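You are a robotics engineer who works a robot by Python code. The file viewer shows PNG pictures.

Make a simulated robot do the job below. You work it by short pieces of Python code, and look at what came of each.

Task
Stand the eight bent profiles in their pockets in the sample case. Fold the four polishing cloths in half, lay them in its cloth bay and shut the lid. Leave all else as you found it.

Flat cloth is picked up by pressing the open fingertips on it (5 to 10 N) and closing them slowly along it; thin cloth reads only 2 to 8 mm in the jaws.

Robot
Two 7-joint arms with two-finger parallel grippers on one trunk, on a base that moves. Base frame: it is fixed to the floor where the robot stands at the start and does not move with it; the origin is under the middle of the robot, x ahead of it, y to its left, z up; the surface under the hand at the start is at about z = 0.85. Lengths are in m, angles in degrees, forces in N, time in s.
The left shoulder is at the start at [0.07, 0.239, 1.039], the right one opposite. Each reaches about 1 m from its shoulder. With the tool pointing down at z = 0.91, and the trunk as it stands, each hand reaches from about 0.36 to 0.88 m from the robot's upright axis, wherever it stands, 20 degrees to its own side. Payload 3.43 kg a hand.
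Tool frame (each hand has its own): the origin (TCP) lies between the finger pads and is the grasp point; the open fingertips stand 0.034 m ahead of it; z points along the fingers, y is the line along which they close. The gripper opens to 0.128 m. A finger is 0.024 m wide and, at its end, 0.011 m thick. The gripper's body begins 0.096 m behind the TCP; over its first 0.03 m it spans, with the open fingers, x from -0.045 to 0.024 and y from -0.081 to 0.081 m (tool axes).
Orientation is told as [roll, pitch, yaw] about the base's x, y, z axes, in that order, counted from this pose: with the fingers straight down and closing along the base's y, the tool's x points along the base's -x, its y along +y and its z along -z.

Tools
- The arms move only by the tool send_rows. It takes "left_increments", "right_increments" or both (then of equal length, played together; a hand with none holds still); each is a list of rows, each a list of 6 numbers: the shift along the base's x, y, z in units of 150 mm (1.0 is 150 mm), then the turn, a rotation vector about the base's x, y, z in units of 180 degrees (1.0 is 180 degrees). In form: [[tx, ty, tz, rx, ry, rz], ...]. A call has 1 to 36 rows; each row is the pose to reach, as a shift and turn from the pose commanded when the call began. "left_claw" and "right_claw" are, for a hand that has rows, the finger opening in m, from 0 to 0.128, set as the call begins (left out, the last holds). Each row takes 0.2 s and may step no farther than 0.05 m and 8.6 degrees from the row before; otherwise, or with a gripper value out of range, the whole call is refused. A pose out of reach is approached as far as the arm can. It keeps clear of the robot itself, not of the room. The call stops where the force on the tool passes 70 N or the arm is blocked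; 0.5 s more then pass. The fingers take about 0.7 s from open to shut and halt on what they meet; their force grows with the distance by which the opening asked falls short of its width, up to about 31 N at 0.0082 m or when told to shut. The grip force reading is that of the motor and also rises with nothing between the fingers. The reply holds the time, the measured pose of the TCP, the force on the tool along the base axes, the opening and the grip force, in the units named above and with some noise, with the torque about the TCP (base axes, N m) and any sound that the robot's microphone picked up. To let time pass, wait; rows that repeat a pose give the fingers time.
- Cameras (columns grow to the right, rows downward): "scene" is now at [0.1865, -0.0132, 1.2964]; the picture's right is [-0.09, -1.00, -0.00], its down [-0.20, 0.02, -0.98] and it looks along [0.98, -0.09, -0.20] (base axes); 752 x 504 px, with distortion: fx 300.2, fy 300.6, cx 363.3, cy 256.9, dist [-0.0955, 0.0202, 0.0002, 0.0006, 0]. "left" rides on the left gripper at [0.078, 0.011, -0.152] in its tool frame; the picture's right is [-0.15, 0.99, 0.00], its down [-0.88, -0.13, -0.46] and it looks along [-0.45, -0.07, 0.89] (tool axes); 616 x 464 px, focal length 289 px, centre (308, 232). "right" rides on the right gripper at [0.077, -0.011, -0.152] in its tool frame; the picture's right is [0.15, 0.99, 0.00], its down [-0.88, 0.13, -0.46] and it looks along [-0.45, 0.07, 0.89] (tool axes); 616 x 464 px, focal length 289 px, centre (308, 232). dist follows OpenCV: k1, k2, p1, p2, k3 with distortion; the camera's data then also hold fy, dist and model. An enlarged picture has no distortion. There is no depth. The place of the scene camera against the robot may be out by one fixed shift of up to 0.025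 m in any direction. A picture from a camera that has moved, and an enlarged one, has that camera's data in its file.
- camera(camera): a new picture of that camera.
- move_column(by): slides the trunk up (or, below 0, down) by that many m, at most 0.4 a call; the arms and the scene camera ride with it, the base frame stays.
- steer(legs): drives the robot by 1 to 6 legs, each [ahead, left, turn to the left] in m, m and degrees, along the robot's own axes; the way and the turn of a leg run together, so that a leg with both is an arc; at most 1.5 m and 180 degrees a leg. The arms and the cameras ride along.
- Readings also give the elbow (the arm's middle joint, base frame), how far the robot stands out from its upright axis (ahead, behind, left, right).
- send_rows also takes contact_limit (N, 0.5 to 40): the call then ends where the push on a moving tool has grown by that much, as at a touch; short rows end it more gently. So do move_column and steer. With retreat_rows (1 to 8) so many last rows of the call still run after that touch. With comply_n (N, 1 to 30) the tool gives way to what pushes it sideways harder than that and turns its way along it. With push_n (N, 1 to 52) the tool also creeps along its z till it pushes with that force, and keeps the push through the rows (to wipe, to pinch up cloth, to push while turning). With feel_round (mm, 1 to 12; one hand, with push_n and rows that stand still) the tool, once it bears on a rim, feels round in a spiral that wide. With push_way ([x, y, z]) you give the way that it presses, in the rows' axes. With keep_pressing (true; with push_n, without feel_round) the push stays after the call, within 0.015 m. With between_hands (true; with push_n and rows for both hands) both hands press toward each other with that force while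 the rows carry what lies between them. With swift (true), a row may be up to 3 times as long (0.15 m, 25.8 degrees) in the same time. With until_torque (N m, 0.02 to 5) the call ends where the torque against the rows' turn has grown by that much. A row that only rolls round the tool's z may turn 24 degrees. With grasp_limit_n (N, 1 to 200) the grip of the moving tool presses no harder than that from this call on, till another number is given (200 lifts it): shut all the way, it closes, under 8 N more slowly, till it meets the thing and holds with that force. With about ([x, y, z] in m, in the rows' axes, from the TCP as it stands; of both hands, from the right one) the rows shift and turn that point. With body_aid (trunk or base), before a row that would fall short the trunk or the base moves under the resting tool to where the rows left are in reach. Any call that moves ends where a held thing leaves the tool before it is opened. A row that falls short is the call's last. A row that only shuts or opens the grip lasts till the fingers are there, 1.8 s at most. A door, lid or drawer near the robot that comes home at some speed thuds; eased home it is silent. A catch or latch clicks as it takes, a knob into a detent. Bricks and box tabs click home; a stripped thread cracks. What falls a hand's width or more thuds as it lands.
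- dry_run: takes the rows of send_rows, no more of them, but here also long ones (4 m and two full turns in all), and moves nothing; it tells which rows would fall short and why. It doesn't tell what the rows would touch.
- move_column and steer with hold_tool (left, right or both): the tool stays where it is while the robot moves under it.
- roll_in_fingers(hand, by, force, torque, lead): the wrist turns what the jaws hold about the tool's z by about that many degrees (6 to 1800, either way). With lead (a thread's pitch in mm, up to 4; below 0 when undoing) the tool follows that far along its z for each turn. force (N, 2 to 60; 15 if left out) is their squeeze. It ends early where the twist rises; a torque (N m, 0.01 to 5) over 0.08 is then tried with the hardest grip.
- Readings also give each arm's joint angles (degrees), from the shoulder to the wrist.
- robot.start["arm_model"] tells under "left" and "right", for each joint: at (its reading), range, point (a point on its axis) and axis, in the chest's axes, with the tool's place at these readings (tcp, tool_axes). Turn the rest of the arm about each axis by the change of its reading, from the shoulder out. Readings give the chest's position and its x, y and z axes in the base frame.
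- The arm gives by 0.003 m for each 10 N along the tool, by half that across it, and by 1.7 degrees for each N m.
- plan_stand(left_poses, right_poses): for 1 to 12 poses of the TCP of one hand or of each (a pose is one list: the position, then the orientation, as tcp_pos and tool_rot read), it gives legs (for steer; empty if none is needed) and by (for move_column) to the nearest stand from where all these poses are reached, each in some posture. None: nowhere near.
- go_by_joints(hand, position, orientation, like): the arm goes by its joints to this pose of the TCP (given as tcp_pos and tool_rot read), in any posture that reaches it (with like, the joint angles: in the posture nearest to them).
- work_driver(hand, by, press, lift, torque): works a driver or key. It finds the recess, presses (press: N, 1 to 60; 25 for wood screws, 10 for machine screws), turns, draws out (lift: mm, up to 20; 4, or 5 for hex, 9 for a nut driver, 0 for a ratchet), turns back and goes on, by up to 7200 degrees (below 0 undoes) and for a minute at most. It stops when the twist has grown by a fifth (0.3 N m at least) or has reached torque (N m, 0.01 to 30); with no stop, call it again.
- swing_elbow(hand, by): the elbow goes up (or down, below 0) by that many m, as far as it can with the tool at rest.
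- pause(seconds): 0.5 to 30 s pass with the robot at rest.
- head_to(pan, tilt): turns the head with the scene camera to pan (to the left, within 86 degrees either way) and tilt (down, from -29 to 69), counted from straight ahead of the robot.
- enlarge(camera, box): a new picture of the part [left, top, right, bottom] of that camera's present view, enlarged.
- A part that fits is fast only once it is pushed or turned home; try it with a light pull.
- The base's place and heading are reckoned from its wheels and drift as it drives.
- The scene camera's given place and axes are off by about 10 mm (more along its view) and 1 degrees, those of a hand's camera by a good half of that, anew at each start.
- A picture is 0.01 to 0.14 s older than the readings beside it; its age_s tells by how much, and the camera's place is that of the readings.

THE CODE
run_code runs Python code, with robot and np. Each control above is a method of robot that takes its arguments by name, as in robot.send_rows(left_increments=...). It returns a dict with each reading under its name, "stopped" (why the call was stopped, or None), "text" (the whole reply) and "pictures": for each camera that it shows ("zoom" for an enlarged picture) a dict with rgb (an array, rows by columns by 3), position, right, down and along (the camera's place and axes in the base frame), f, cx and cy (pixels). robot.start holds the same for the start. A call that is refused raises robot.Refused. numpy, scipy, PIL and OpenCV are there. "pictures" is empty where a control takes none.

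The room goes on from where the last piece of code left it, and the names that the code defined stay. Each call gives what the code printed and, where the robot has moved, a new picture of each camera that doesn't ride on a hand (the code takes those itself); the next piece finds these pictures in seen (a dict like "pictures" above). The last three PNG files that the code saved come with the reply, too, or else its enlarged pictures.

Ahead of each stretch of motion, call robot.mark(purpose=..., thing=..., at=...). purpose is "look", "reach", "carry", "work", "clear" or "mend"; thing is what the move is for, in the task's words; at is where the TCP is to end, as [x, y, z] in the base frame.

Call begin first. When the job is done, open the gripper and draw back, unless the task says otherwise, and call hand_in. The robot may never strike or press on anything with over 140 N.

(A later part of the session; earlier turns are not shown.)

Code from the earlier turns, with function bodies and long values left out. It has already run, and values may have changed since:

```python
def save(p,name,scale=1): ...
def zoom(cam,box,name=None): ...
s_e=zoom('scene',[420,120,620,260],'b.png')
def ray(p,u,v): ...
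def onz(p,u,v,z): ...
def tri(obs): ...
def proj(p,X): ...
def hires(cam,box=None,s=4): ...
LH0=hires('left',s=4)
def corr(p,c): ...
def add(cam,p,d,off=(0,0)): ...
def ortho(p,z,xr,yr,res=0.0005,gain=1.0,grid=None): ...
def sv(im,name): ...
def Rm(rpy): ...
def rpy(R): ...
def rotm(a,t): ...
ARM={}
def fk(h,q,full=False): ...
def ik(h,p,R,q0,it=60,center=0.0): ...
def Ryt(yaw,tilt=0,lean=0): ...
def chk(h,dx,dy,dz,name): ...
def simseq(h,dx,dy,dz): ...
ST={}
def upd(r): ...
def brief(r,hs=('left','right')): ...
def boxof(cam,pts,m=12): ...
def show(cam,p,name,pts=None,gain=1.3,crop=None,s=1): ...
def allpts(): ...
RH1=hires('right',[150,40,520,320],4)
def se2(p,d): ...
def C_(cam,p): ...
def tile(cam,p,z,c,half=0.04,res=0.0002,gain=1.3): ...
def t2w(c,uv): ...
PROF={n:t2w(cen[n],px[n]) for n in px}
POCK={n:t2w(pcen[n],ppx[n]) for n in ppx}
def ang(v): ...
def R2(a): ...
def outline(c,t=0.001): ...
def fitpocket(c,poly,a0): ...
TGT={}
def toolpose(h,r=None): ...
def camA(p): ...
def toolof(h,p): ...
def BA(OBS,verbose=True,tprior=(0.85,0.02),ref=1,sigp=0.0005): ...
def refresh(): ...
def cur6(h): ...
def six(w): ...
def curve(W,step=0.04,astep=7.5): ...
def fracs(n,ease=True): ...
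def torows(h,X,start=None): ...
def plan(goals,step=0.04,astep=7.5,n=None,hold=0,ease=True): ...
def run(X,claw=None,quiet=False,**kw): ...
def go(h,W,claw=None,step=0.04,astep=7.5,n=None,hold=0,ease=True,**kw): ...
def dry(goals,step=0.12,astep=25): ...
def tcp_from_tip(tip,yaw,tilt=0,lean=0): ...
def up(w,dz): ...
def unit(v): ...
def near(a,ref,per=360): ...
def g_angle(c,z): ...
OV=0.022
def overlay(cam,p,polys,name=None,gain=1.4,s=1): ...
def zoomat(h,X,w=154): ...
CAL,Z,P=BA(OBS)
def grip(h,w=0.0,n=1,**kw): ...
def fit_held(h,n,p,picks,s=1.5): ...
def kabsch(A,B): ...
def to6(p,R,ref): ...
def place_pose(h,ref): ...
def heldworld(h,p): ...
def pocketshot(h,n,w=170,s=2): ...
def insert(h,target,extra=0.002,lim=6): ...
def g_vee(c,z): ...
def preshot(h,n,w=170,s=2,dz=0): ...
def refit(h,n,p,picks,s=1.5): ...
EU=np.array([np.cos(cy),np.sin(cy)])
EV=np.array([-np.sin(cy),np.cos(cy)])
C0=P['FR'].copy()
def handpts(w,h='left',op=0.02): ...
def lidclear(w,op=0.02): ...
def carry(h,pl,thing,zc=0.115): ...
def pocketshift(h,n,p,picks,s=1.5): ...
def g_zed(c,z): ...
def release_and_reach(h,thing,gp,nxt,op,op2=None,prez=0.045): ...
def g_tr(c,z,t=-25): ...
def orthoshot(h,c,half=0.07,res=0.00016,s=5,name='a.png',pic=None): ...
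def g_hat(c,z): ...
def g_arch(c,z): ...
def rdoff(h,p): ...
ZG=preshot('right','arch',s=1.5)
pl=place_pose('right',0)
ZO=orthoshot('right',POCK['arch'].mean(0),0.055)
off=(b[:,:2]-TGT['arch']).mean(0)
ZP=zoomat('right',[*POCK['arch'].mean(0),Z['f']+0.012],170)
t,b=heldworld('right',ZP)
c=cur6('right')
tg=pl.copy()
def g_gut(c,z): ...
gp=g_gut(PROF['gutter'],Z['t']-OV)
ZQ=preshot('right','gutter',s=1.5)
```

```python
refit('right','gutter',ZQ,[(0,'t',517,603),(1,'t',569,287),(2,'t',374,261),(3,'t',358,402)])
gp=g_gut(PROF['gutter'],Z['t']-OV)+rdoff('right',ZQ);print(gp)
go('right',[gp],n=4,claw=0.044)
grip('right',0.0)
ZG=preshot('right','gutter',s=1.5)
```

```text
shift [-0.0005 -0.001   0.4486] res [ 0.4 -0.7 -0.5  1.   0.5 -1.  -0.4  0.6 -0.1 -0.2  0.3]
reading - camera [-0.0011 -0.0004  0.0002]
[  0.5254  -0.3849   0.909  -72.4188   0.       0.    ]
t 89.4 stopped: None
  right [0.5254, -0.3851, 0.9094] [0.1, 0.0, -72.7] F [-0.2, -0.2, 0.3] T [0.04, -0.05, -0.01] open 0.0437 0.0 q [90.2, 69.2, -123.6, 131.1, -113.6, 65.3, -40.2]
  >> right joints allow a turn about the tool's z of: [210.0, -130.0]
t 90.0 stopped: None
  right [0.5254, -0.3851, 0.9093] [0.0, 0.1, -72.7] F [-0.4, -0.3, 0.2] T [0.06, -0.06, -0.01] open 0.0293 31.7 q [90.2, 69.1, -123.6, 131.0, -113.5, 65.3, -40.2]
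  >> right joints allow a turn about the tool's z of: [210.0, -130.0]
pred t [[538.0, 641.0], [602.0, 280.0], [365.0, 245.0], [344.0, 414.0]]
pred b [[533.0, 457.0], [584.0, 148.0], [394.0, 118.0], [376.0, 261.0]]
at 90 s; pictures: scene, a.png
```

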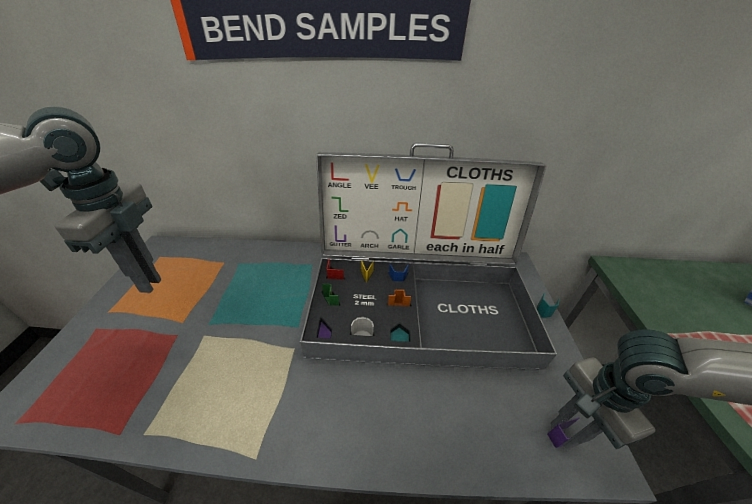

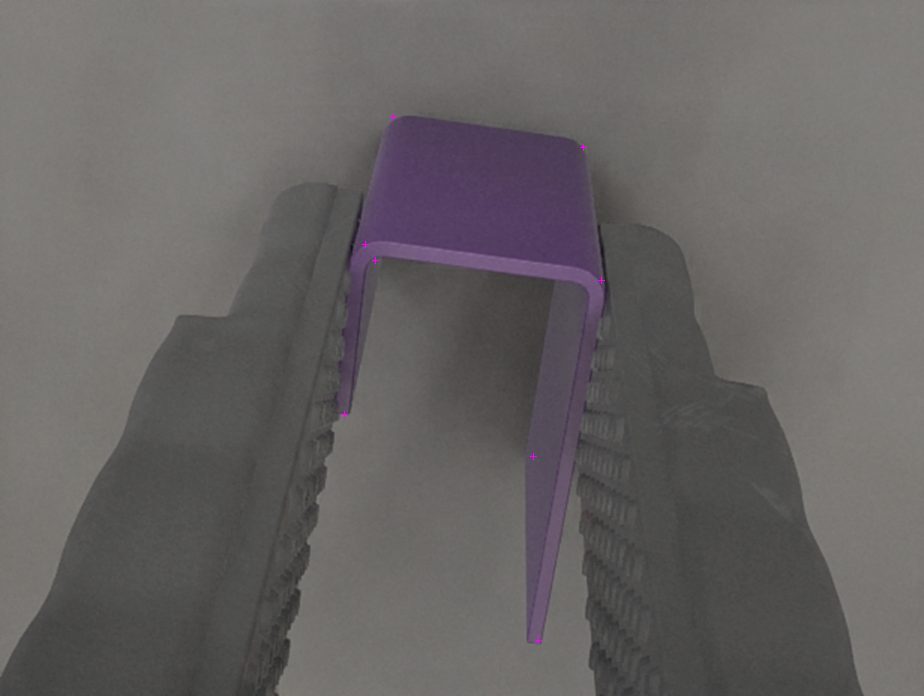

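```python
fit_held('right','gutter',ZG,[(0,'t',535,642),(1,'t',600,279),(2,'t',361,246),(3,'t',343,414)])
pl=place_pose('right',0)+[0.0005,-0.001,0,0,0,0];print(pl,lidclear(pl))
carry('right',pl,'gutter profile')
ZO=orthoshot('right',POCK['gutter'].mean(0),0.055)
t,b=heldworld('right',ZO);off=(b[:,:2]-TGT['gutter']).mean(0);print(off,b[:,2]-Z['f'])
```

```text
shift [-0.0003 -0.0002  0.0376] res [ 0.5 -0.4 -0.5  0.6  0.7 -0.5 -0.6  0.3 -0.1 -0.1  0. ]
[[-38.4515  13.9182  12.059 ]
 [ 12.7116  13.6423  12.12  ]
 [ 13.2521 -13.8126  12.1268]
 [ -8.8568 -14.1645  12.1006]]
[ 0.7072  0.1245  0.9493  2.0074 -0.0682 -0.0129] 0.199
t 94.7 stopped: None
  right [0.7072, 0.1253, 0.977] [0.0, -0.1, 2.3] F [-0.4, 0.2, -0.4] T [-0.04, -0.07, 0.0] open 0.0293 30.7 q [89.9, -4.6, -106.0, 77.6, -86.8, 74.2, -100.5]
  >> right joints allow a turn about the tool's z of: [290.0, -70.0]
[ 0.0006 -0.0003] [0.0108 0.0106 0.0106 0.0107]
at 95 s; pictures: scene, a.png
```

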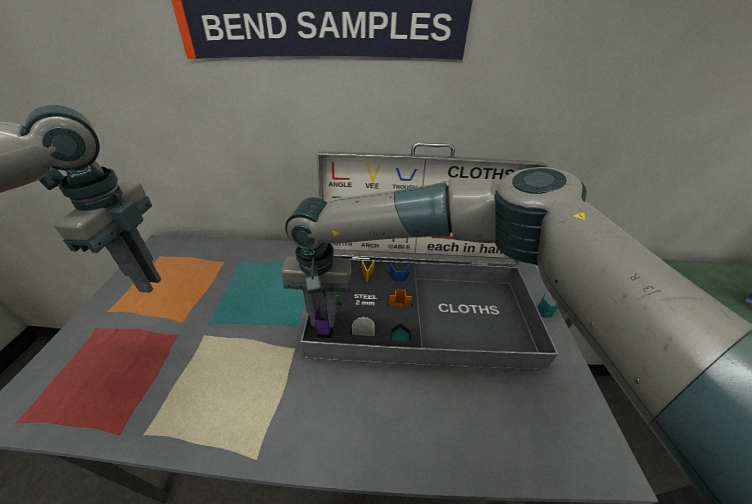

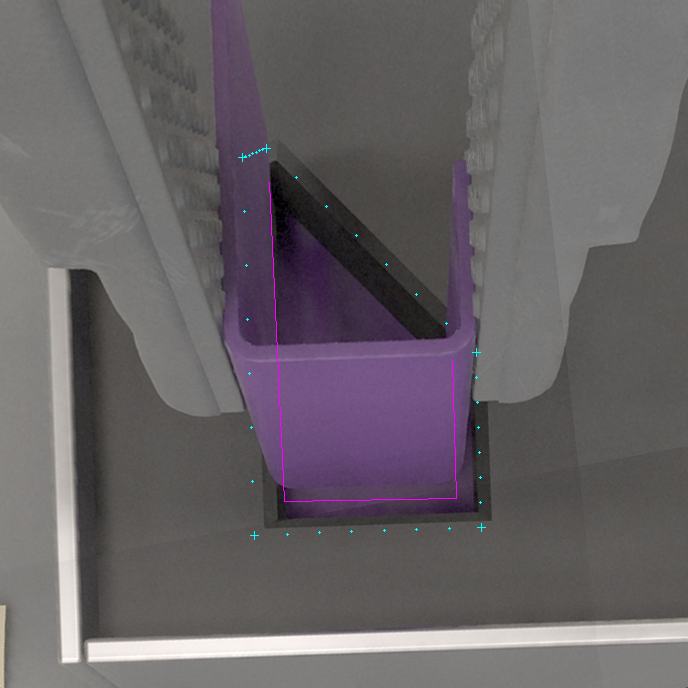

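```python
c=cur6('right');tg=pl.copy();tg[:2]=c[:2]-off+[0.0012,-0.0016];print(tg)
insert('right',tg,extra=0.0012);
def g_gab(c,z):
    m=(c[0]+c[4])/2;k=(c[1]+c[3])/2;d=unit(m-k);return tcp_from_tip([*(k+d*0.011),z],ang(d),0)
gp=g_gab(PROF['gable'],Z['t']-OV);print(gp,lidclear(gp,0.054))
hp=handpts(gp,op=0.054);print('v',((hp[:,:2]-C0)@EV).max(),'u',((hp[:,:2]-C0)@EU).max())
for p_ in hp:
    if (p_[:2]-C0)@EV>-0.02: print(((p_[:2]-C0)@EU).round(3),((p_[:2]-C0)@EV).round(3),p_[2].round(3))
```

```text
[ 0.7078  0.124   0.9493  2.0074 -0.0682 -0.0129]
t 96.6 stopped: None
  right [0.7081, 0.123, 0.9494] [0.0, 0.1, 1.8] F [0.2, 0.2, 1.7] T [0.01, 0.21, 0.01] open 0.0293 31.2 q [87.6, -4.9, -107.4, 76.3, -88.4, 72.6, -100.6]
  >> right joints allow a turn about the tool's z of: [270.0, -70.0]
z - planned floor mm 0.1
[  0.8743  -0.4737   0.909  -26.5355   0.       0.    ] 0.09
v 0.011717434539142325 u 0.2645234336446023
0.204 0.012 1.005
0.204 0.012 1.059
0.171 -0.018 1.089
0.171 -0.018 1.145
0.171 -0.018 1.189
0.15 -0.012 1.044
0.15 -0.012 1.089
0.115 0.008 1.044
0.115 0.008 1.089
0.201 -0.019 1.005
at 97 s; pictures: scene
```

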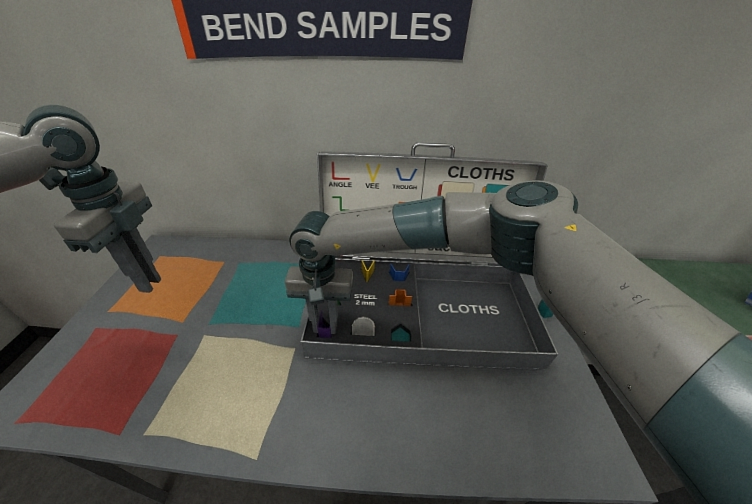

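```python
release_and_reach('right','gutter profile',gp,'gable profile',0.054)
ZQ=preshot('right','gable',s=1.5)
```

```text
t 97.2 stopped: None
  right [0.7086, 0.1228, 0.948] [-0.1, 0.2, 1.8] F [0.0, -0.1, 0.4] T [0.01, 0.03, -0.01] open 0.0542 0.0 q [87.5, -5.0, -107.4, 76.0, -88.4, 72.7, -100.7]
  >> right joints allow a turn about the tool's z of: [270.0, -70.0]
t 101.7 stopped: None
  right [0.8735, -0.474, 0.9543] [0.2, -0.1, -26.4] F [-0.4, 0.1, 0.2] T [-0.01, -0.07, 0.0] open 0.0542 0.1 q [86.1, 40.3, -106.0, 53.5, -81.1, 72.9, -141.3]
  >> right joints allow a turn about the tool's z of: [320.0, -30.0]
pred t [[576.0, 530.0], [609.0, 354.0], [487.0, 211.0], [329.0, 316.0], [312.0, 492.0]]
pred b [[562.0, 411.0], [589.0, 258.0], [487.0, 137.0], [355.0, 226.0], [340.0, 378.0]]
at 102 s; pictures: scene, b.png, a.png
```

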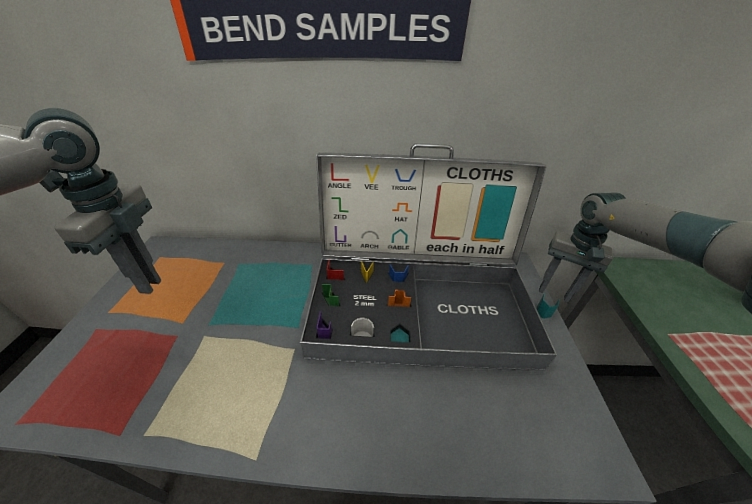

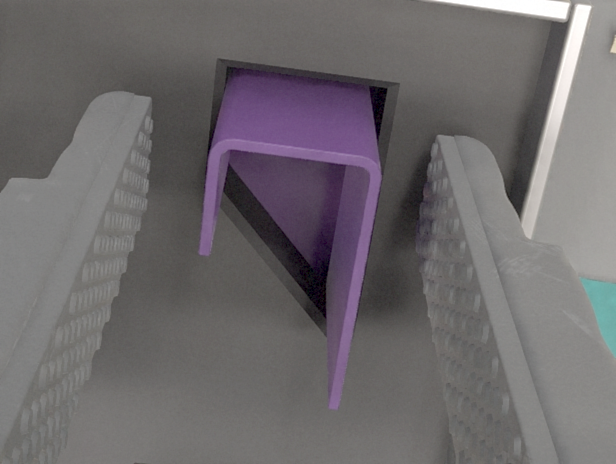

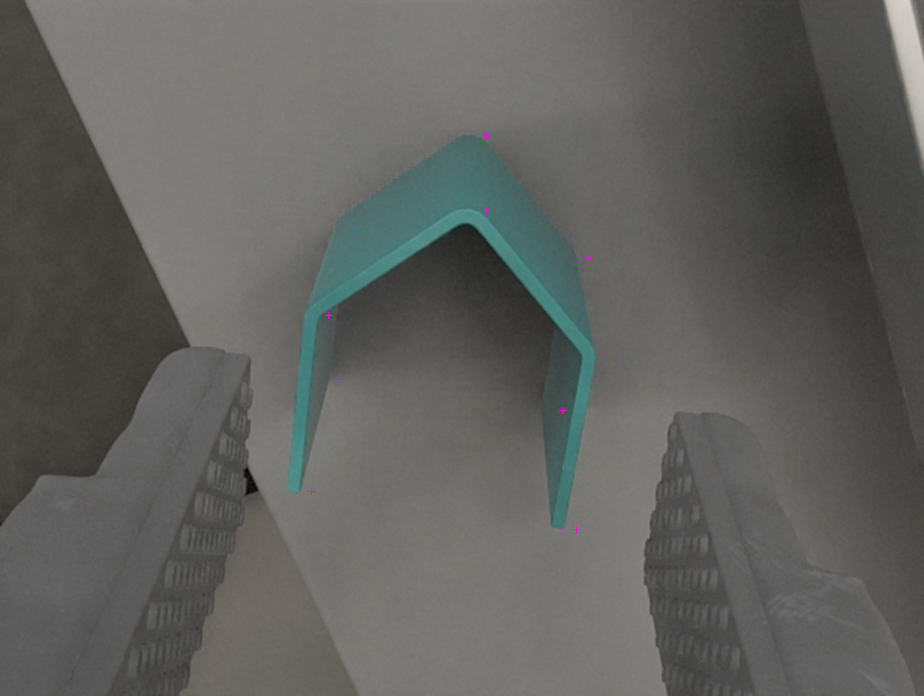

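```python
refit('right','gable',ZQ,[(0,'t',558,528),(1,'t',589,353),(2,'t',468,211),(3,'t',311,315),(4,'t',294,492)])
gp=g_gab(PROF['gable'],Z['t']-OV)+rdoff('right',ZQ);print(gp)
go('right',[gp],n=4)
grip('right',0.0)
ZG=preshot('right','gable',s=1.5)
```

```text
shift [-0.0009 -0.0025  0.0004] res [ 0.3  0.5  0.8  0.1 -0.4 -0.1 -0.5  0.  -0.1 -0.4 -0.2 -0.5  0. ]
reading - camera [-0.0002 -0.0002 -0.0001]
[  0.8732  -0.4764   0.909  -26.5351   0.       0.    ]
t 103.1 stopped: None
  right [0.8739, -0.4768, 0.9089] [0.2, -0.2, -26.4] F [0.3, -0.2, -0.1] T [0.03, 0.06, 0.02] open 0.0542 0.1 q [81.7, 38.4, -105.4, 49.1, -81.2, 69.7, -143.6]
  >> right joints allow a turn about the tool's z of: [320.0, -20.0]
t 104.8 stopped: None
  right [0.8728, -0.4763, 0.9088] [0.1, -0.2, -26.4] F [0.7, 0.0, 0.5] T [-0.05, -0.01, 0.02] open 0.0413 31.4 q [81.7, 38.5, -105.6, 49.6, -81.4, 69.7, -143.2]
  >> right joints allow a turn about the tool's z of: [320.0, -20.0]
pred t [[598.0, 571.0], [640.0, 365.0], [489.0, 195.0], [294.0, 320.0], [276.0, 527.0]]
pred b [[580.0, 402.0], [612.0, 227.0], [491.0, 85.0], [334.0, 189.0], [317.0, 364.0]]
at 105 s; pictures: scene, a.png
```

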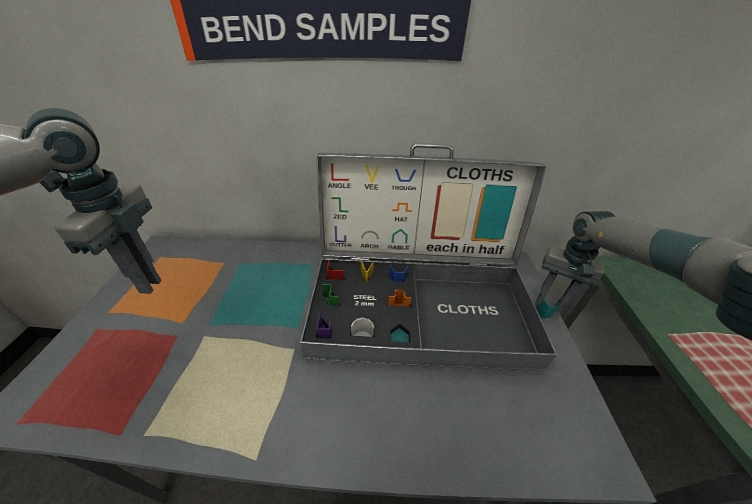

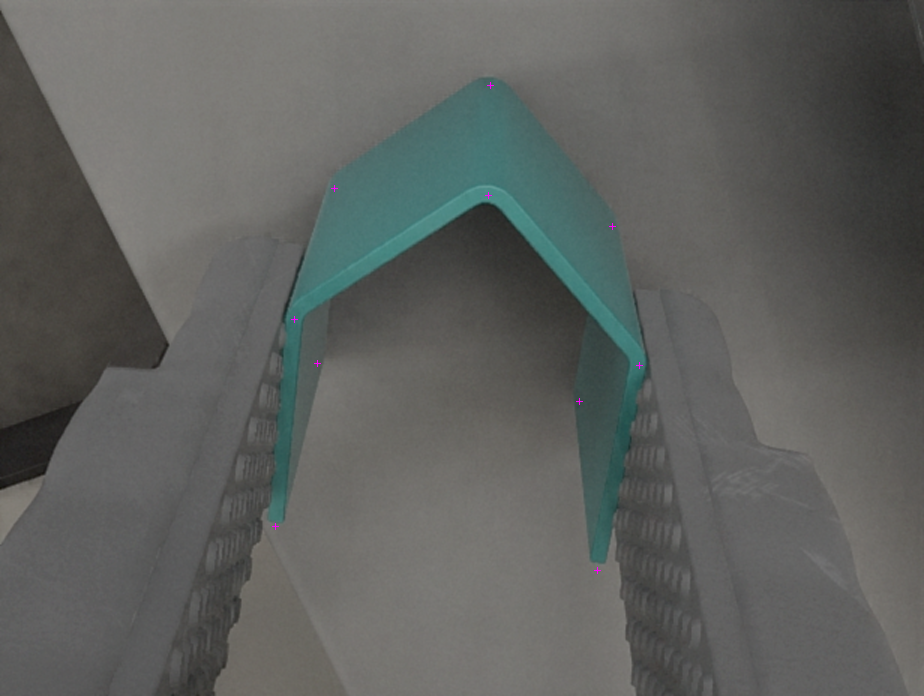

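```python
fit_held('right','gable',ZG,[(0,'t',598,563),(1,'t',639,358),(2,'t',489,188),(3,'t',295,313),(4,'t',276,521)])
pl=place_pose('right',-178)+[-0.0007,-0.0014,0,0,0,0];print(pl,lidclear(pl))
carry('right',pl,'gable profile',zc=0.125)
ZO=orthoshot('right',POCK['gable'].mean(0),0.055)
t,b=heldworld('right',ZO);off=(b[:,:2]-TGT['gable']).mean(0);print(off,b[:,2]-Z['f'])
```

```text
shift [-0.0008  0.0003  0.0775] res [ 0.3  0.6  0.6 -0.  -0.1 -0.2 -0.5  0.  -0.2 -0.2 -0.3  0.1  0.1]
[[-16.6361  19.8996  11.8128]
 [ 11.5099  20.0046  11.7277]
 [ 29.2456  -0.2089  11.6562]
 [ 11.4646 -20.2211  11.6923]
 [-15.9695 -20.2323  11.7753]]
[   0.7176   -0.0559    0.9489 -177.699     0.1734    0.0506] 0.149
t 110.3 stopped: None
  right [0.7176, -0.0552, 0.977] [-0.2, -0.1, -177.9] F [0.2, -0.2, -0.8] T [0.04, 0.04, -0.01] open 0.0413 31.7 q [96.9, 16.2, -115.8, 96.6, -85.8, 65.3, 75.9]
  >> right joints allow a turn about the tool's z of: [110.0, -240.0]
[ 0.0009 -0.0011] [0.0111 0.0111 0.0112 0.0113 0.0113]
at 110 s; pictures: scene, a.png
```

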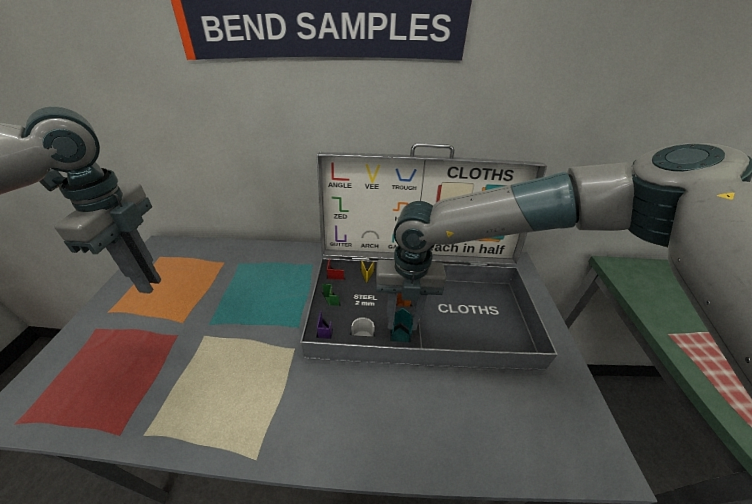

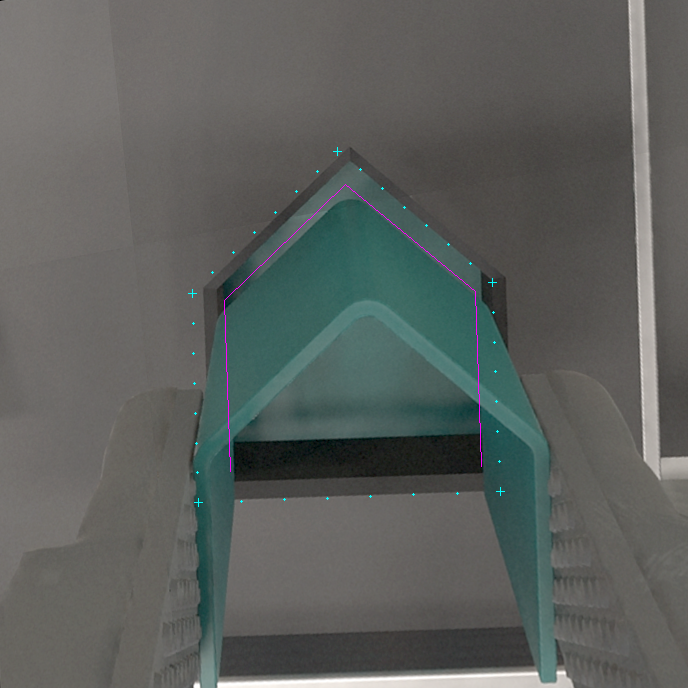

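```python
c=cur6('right');tg=pl.copy();tg[:2]=c[:2]-off+[0.0006,-0.0020];print(tg)
insert('right',tg,extra=0.0012);
LC=robot.camera(camera='left')['pictures']['left'];save(LC,'a.png',1.5)
sv(ortho(C_('left',LH0),Z['b'],(0.38,1.08),(0.12,0.85),0.0007,1.2,0.05),'b.png')
```

```text
[   0.7173   -0.0561    0.9489 -177.699     0.1734    0.0506]
t 112.3 stopped: None
  right [0.7169, -0.0557, 0.9487] [0.4, -0.1, -177.8] F [-0.1, -0.6, 1.5] T [0.08, 0.07, 0.02] open 0.0413 30.8 q [94.5, 15.4, -117.1, 95.3, -88.1, 64.2, 76.3]
  >> right joints allow a turn about the tool's z of: [100.0, -240.0]
z - planned floor mm -0.2
at 112 s; pictures: scene, a.png, b.png
```

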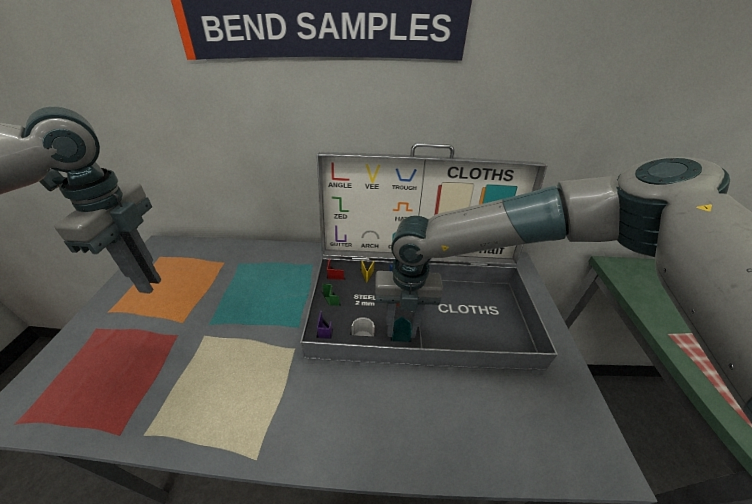

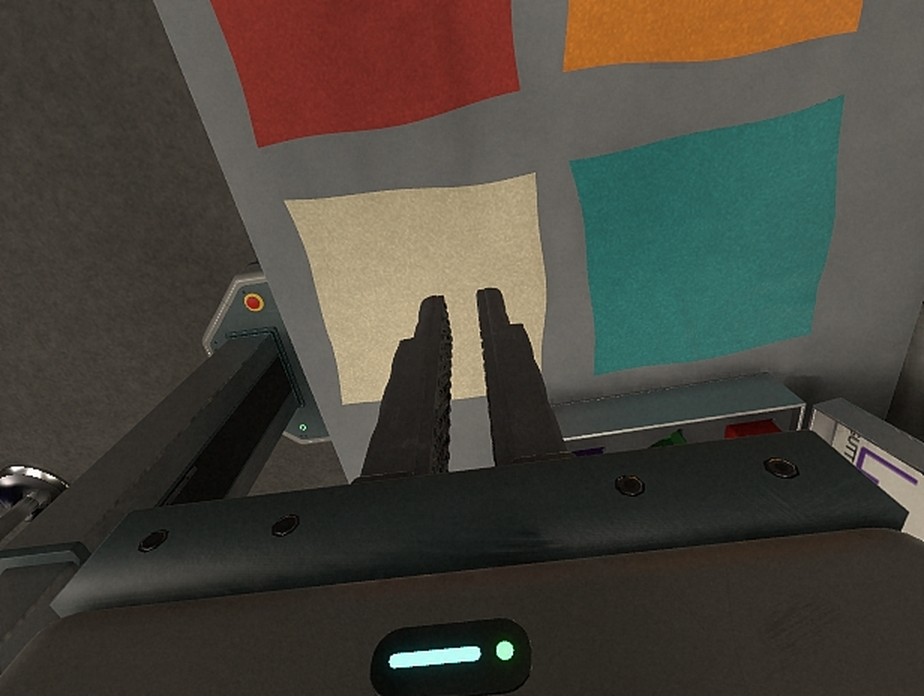

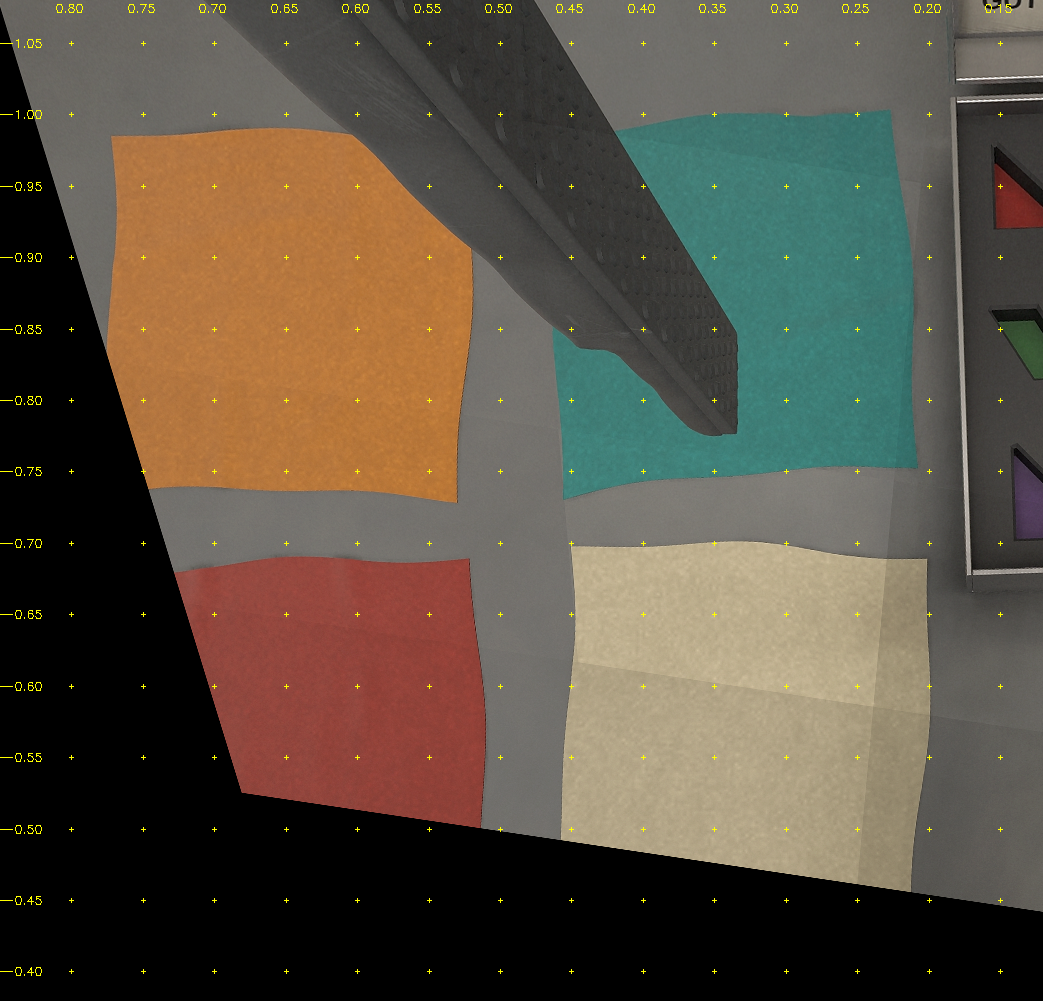

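```python
robot.mark(purpose='clear',thing='gable profile',at=list(map(float,up(cur6('right'),0.06)[:3])))
grip('right',0.052)
ZA=zoomat('right',[*POCK['gable'].mean(0),Z['f']+0.012],170);overlay('right',ZA,[],'b.png',gain=1.8)
SC=zoom('scene',[0,230,340,480])
im=ortho(C_('scene',SC),Z['b'],(0.38,1.08),(0.12,0.85),0.0007,1.2,0.05);sv(im,'a.png')
robot.mark(purpose='look',thing='floor on the way to the cloths',at=list(map(float,cur6('right')[:3])))
r=upd(robot.head_to(pan=70,tilt=55))
```

```text
t 113.5 stopped: None
  right [0.7172, -0.0557, 0.9478] [0.4, -0.2, -177.8] F [-0.4, 0.0, 0.0] T [0.0, -0.05, 0.0] open 0.0522 0.0 q [94.4, 15.4, -117.1, 95.2, -88.0, 64.2, 76.2]
  >> right joints allow a turn about the tool's z of: [100.0, -240.0]
at 115 s; pictures: scene, b.png, a.png
```

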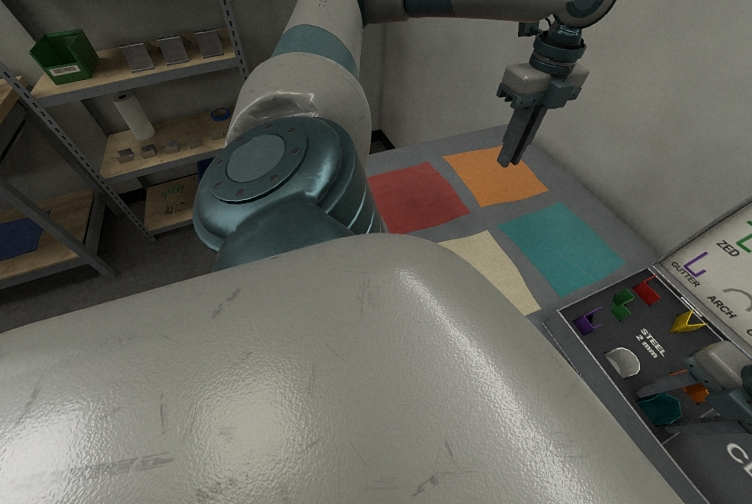

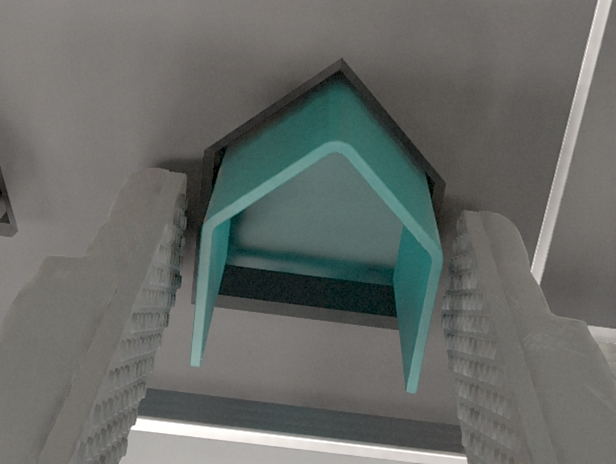

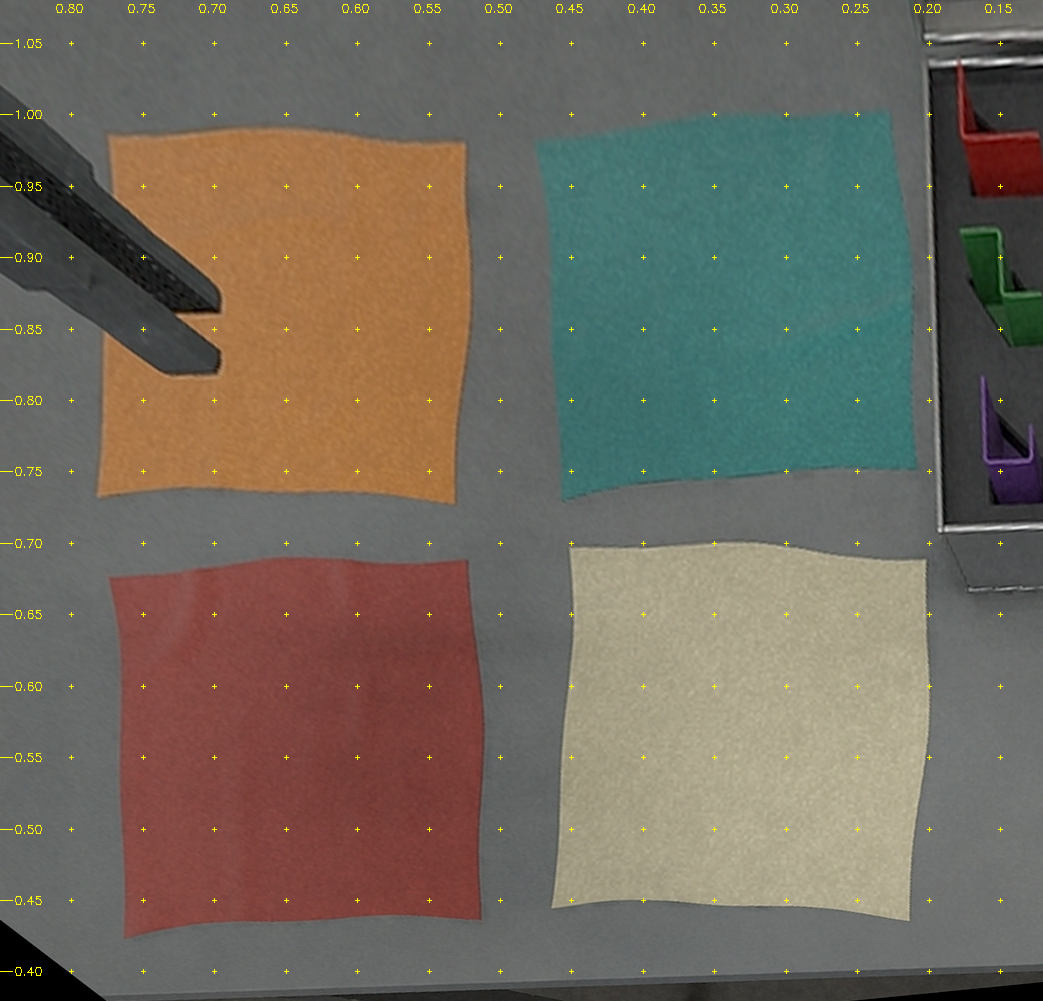

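```python
q=C_('scene',seen['scene']);print('shelf feet',onz(q,155,237,0),onz(q,112,275,0))
cpx={'orange':[(108,135),(466,143),(456,504),(97,497)],'teal':[(537,143),(889,112),(917,468),(562,500)],'red':[(110,577),(468,560),(481,920),(124,938)],'cream':[(570,547),(926,560),(910,921),(552,908)]}
CL={k:np.array([[1.08-v*0.0007,0.85-u*0.0007] for u,v in c]) for k,c in cpx.items()}
SP=0.092
def pair(c,a,ztip,lean=0,sp=None):
    """c: centre xy of the fold line; a: turn of the line from the y axis"""
    sp=sp or SP;e=np.array([-np.sin(np.radians(a)),np.cos(np.radians(a))])
    return {'left':tcp_from_tip([*(np.array(c)+sp*e),ztip],-90+a,0,lean),'right':tcp_from_tip([*(np.array(c)-sp*e),ztip],-90+a,0,lean)}
FOLD={}
for k,c in CL.items():
    l=(c[0]+c[3])/2;r_=(c[1]+c[2])/2;FOLD[k]=((l+r_)/2,ang(l-r_)-90);print(k,FOLD[k],[round(np.linalg.norm(a-b),3) for a,b in zip(c,np.roll(c,-1,0))])
def uv2w(u,v): return C0+u*EU+v*EV
# bay corners from the earlier right picture
q=C_('right',RH1)
for nm,u,v,z in[('div top far',882,1103,Z['f']),('div top near',952,835,Z['f']),('floor BR',402,1008,0.851),('floor BL',862,1043,0.851),('floor FR',408,624,0.851)]:
    w=onz(q,u,v,z)[:2]-C0;print(nm,round(w@EU,4),round(w@EV,4))
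print(tri([(C_('right',RH1),402,1008),(C_('scene',s_e),402,237),(C_('left',LH0),432,1202)]))
qs={h:np.radians(ST[h+'_joint angles']) for h in ARM}
def chkpair(base,W,dz=0.278):
    c=np.array([base[0]+0.006,base[1],1.0386+dz]);o=[]
    for h in W:
        q_,e,m=ik(h,W[h][:3]-c,Ryt(*W[h][3:]),qs[h] if h=='left' else np.radians([95,25,-120,110,-100,60,0]),60,0.15);o.append(f'{h} e{e*1000:.0f} m{m:.0f} {np.degrees(q_).round().astype(int)} el{(fk(h,q_,True)[2][3]+c).round(2)}')
    return ' | '.join(o)
for k,b in[('orange',(0.15,0.53)),('teal',(0.15,0.23)),('red',(0.13,0.55)),('cream',(0.13,0.24))]: print(k,chkpair(b,pair(*FOLD[k],0.848)))
for u,z,l in[(0.26,0.98,28),(0.16,0.86,28),(0.02,1.0,0),(0.13,0.86,-15)]:
    W=pair(uv2w(u,0.155),2,z,l);print(u,chkpair((0.15,-0.15),W),[lidclear(w) for w in W.values()])
```

```text
shelf feet [-0.6907  1.6341  0.    ] [-0.9453  1.4125  0.    ]
orange (array([0.8562, 0.6528]), np.float64(-1.198481650118481)) [np.float64(0.251), np.float64(0.253), np.float64(0.251), np.float64(0.254)]
teal (array([0.866 , 0.3416]), np.float64(5.092115124498932)) [np.float64(0.247), np.float64(0.25), np.float64(0.25), np.float64(0.251)]
red (array([0.5559, 0.643 ]), np.float64(2.80245151986675)) [np.float64(0.251), np.float64(0.252), np.float64(0.25), np.float64(0.253)]
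cream (array([0.5662, 0.3323]), np.float64(-2.0854794641296195)) [np.float64(0.249), np.float64(0.253), np.float64(0.251), np.float64(0.253)]
div top far 0.291 0.3085
div top near 0.0994 0.3075
floor BR 0.2902 0.0057
floor BL 0.2896 0.3058
floor FR 0.0288 0.0049
(array([ 0.9724, -0.3939,  0.8538]), [0.9, 1.5, 0.9])
orange left e0 m38 [ 72  28 -89  70  78 -77 -48] el[0.6  0.94 1.2 ] | right e0 m24 [ 76   1 -98  53 -96  75 -35] el[0.64 0.32 1.21]
teal left e0 m37 [ 72  27 -90  70  78 -78 -41] el[0.6  0.64 1.2 ] | right e0 m23 [ 76   0 -97  47 -96  75 -46] el[0.64 0.03 1.21]
red left e0 m17 [ 66  44 -98 127  62 -82   0] el[0.5  1.06 1.18] | right e0 m29 [  75   16 -107  115 -112   78   11] el[0.61 0.23 1.2 ]
cream left e0 m19 [ 67  43 -97 125  63 -81  -8] el[0.51 0.75 1.18] | right e0 m30 [  75   16 -106  114 -112   78   15] el[ 0.61 -0.08  1.2 ]
0.26 left e0 m33 [ 81  10 -91  76  56 -75 -17] el[0.64 0.14 1.25] | right e0 m46 [  85   33  -98   87 -118   64  -29] el[ 0.6  -0.59  1.28] [0.016, 0.015]
0.16 left e0 m36 [ 69  13 -94  90  41 -78  -4] el[0.62 0.16 1.16] | right e0 m27 [  71   38  -98  101 -137   64  -15] el[ 0.56 -0.63  1.2 ] [0.116, 0.115]
0.02 left e0 m33 [ 91  15 -99 101  89 -82  -1] el[0.64 0.17 1.32] | right e0 m31 [  92   42 -101  113  -92   81  -21] el[ 0.56 -0.65  1.32] [0.193, 0.193]
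0.13 left e0 m24 [ 74   1 -91  48  90 -88 -41] el[0.63 0.07 1.2 ] | right e0 m31 [  78   23 -100   62  -84   84  -53] el[ 0.62 -0.52  1.23] [0.03, 0.03]
at 115 s; pictures: none, as the robot has not moved
```

```python
r=upd(robot.head_to(pan=0,tilt=45))
W=pair(FOLD['orange'][0]-[0.02,0.55],FOLD['orange'][1],0.99)
c=cur6('right')
G={'left':[W['left']],'right':[up(c,0.045),up(c,0.08)+[0.012,0.006,0,10,0,0],W['right']]}
print(W,[lidclear(w) for w in W.values()])
dry(G,0.06,12)
```

```text
{'left': array([  0.8381,   0.1948,   1.024 , -91.1985,   0.    ,   0.    ]), 'right': array([  0.8343,   0.0108,   1.024 , -91.1985,   0.    ,   0.    ])} [0.043, 0.049]
9 rows: every row is in reach
at 117 s; pictures: scene
```

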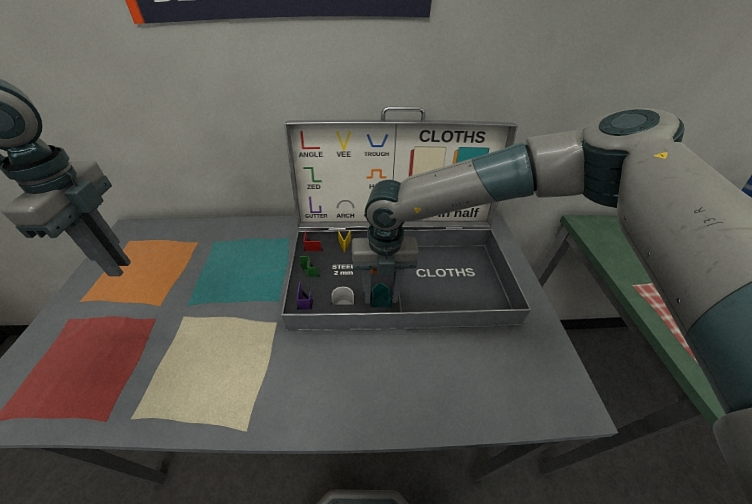

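```python
WP=pair(*FOLD['orange'],0.848)
robot.mark(purpose='reach',thing='orange polishing cloth',at=list(map(float,WP['left'][:3])))
run(plan(G),{'left':0.05})
def drive_to(x,y,**kw):
    cx,cy_=ST['chest position'][:2];ax=np.array(ST['chest axes'])[0];hd=np.arctan2(ax[1],ax[0])
    d=R2(-np.degrees(hd))@np.array([x-cx,y-cy_])
    r=upd(robot.steer(legs=[[float(d[0]),float(d[1]),0.0]],**kw));brief(r);print(r['robot x, y, heading'],r['chest position'],r['chest axes']);return r
c0=np.array(ST['chest position'][:2]);print(c0)
drive_to(c0[0]+0.02,c0[1]+0.55)
def both(name='a.png',s=1.2,gain=1.2):
    ps={h:robot.camera(camera=h)['pictures'][h] for h in('left','right')}
    sv(np.hstack([overlay(h,p,[],gain=gain,s=s) for h,p in ps.items()]),name);return ps
PS=both()
```

```text
t 120.6 stopped: None
  left [0.8376, 0.1943, 1.0241] [-0.1, 0.1, -91.0] F [-0.3, 0.2, 0.4] T [-0.05, -0.06, 0.01] open 0.05 0.1 q [90.3, 31.5, -98.9, 78.9, 91.7, -81.5, -43.7]
  right [0.8345, 0.0106, 1.0233] [-0.3, 0.1, -91.1] F [0.0, -0.2, -0.3] T [0.02, -0.01, 0.0] open 0.0522 0.1 q [93.1, 3.5, -105.7, 63.2, -80.0, 77.5, -30.6]
  >> left joints allow a turn about the tool's z of: [120.0, -220.0]
  >> right joints allow a turn about the tool's z of: [220.0, -140.0]
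[ 0.1358 -0.0193]
t 124.3 stopped: None
  left [0.856, 0.7522, 1.0243] [0.0, 0.0, -90.7] F [-0.3, -0.3, 0.1] T [0.04, -0.06, 0.0] open 0.05 0.1 q [90.3, 31.5, -98.8, 78.9, 91.7, -81.5, -43.7]
  right [0.8537, 0.5683, 1.0236] [-0.2, 0.0, -90.9] F [0.1, 0.1, 0.0] T [-0.01, 0.04, 0.0] open 0.0522 0.0 q [93.1, 3.5, -105.7, 63.4, -80.1, 77.5, -30.4]
[0.1505, 0.5327, 0.1] [0.1553, 0.5347, 1.3153] [[1.0, 0.0053, -0.0052], [-0.0053, 1.0, -0.0016], [0.0052, 0.0016, 1.0]]
at 124 s; pictures: scene, a.png
```

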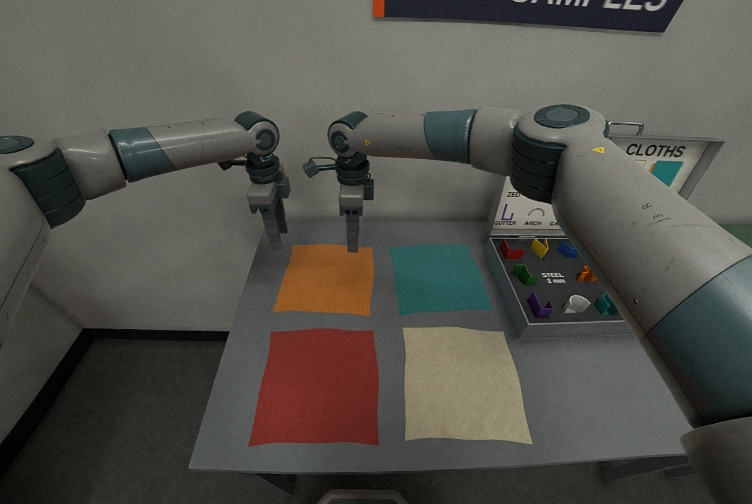

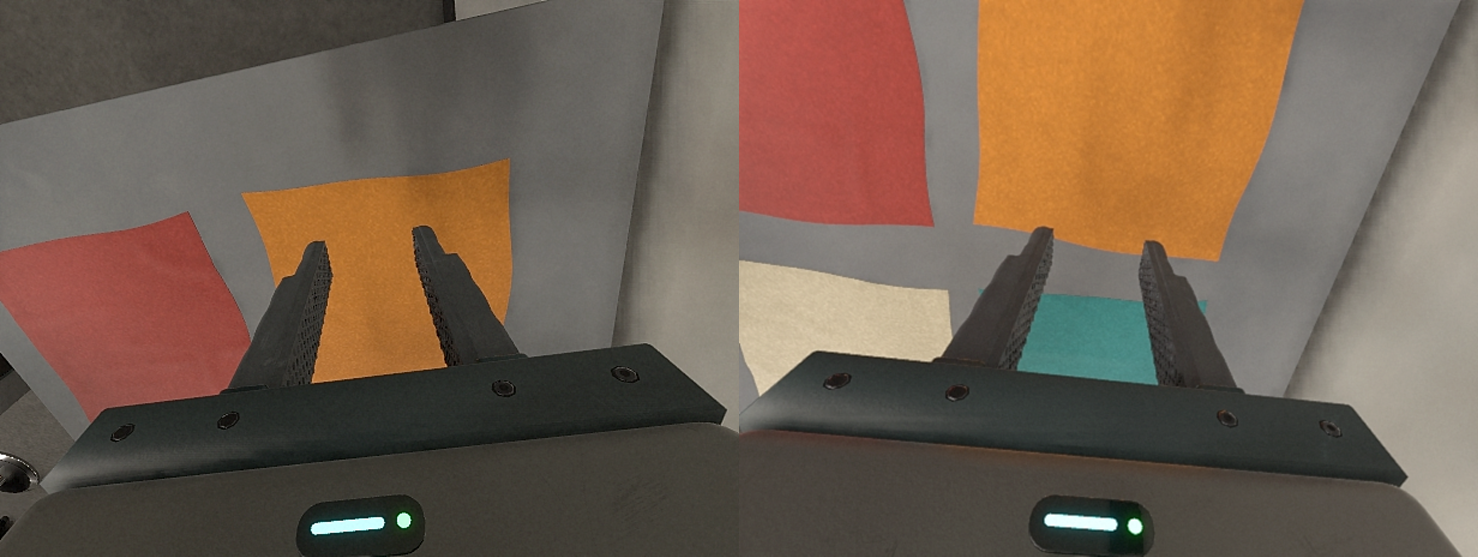

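```python
ZT=Z['b']
def remeasure(k,PS,L,R_,s=1.2,off=739):
    # L: far-left, near-left picks in the left picture; R_: far-right, near-right in the right picture
    ql,qr=C_('left',PS['left']),C_('right',PS['right'])
    c=np.array([onz(ql,L[0][0]/s,L[0][1]/s,ZT+0.001),onz(qr,(R_[0][0]-off)/s,R_[0][1]/s,ZT+0.001),onz(qr,(R_[1][0]-off)/s,R_[1][1]/s,ZT+0.001),onz(ql,L[1][0]/s,L[1][1]/s,ZT+0.001)])[:,:2]
    print('change mm',((c-CL[k])*1000).round(1).tolist());l=(c[0]+c[3])/2;r_=(c[1]+c[2])/2
    return (l+r_)/2,ang(l-r_)-90
fc,fa=remeasure('orange',PS,[(510,158),(242,193)],[(1221,261),(974,223)]);print(fc,fa)
W=pair(fc+[0.001,0],fa,ZT+0.006)
run(plan({h:[w] for h,w in W.items()}),{'right':0.048,'left':0.05});
```

```text
change mm [[2.6, -8.6], [7.3, -8.0], [5.7, -6.0], [5.2, -7.5]]
[0.8614 0.6452] -0.609002557797325
t 125.8 stopped: None
  left [0.8628, 0.7362, 0.8874] [-0.1, 0.1, -90.7] F [0.1, -0.2, 0.1] T [0.04, -0.01, 0.02] open 0.05 0.1 q [79.1, 26.2, -101.0, 69.4, 85.9, -71.8, -46.2]
  right [0.8615, 0.5528, 0.8874] [-0.3, -0.1, -90.8] F [-0.2, 0.1, 0.4] T [0.0, -0.04, 0.0] open 0.0483 0.1 q [81.6, 1.2, -109.2, 53.8, -85.3, 69.5, -35.7]
  >> left joints allow a turn about the tool's z of: [120.0, -220.0]
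  >> right joints allow a turn about the tool's z of: [210.0, -130.0]
at 126 s; pictures: scene
```

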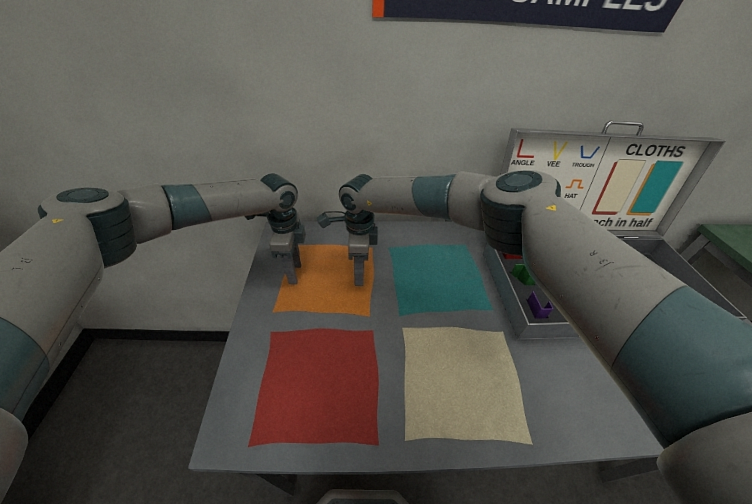

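```python
robot.mark(purpose='work',thing='orange polishing cloth',at=list(map(float,W['left'][:3]-[0,0,0.006])))
Z6=[[0.0]*6]
r=upd(robot.send_rows(left_increments=Z6*5,right_increments=Z6*5,push_n=7));brief(r)
PS=both()
```

```text
t 127.2 stopped: None
  left [0.8629, 0.7359, 0.8848] [0.0, 0.0, -90.7] F [-2.0, -0.1, 8.8] T [0.05, 0.03, 0.03] open 0.05 0.0 q [78.7, 26.0, -100.8, 68.6, 85.8, -71.6, -46.7]
  right [0.8614, 0.5524, 0.8853] [0.1, 0.0, -90.6] F [2.1, 0.0, 6.7] T [-0.02, 0.13, -0.02] open 0.0483 0.1 q [81.3, 1.1, -109.3, 53.5, -85.7, 69.1, -36.0]
  >> left joints allow a turn about the tool's z of: [120.0, -220.0]
  >> right joints allow a turn about the tool's z of: [210.0, -130.0]
at 127 s; pictures: scene, a.png
```

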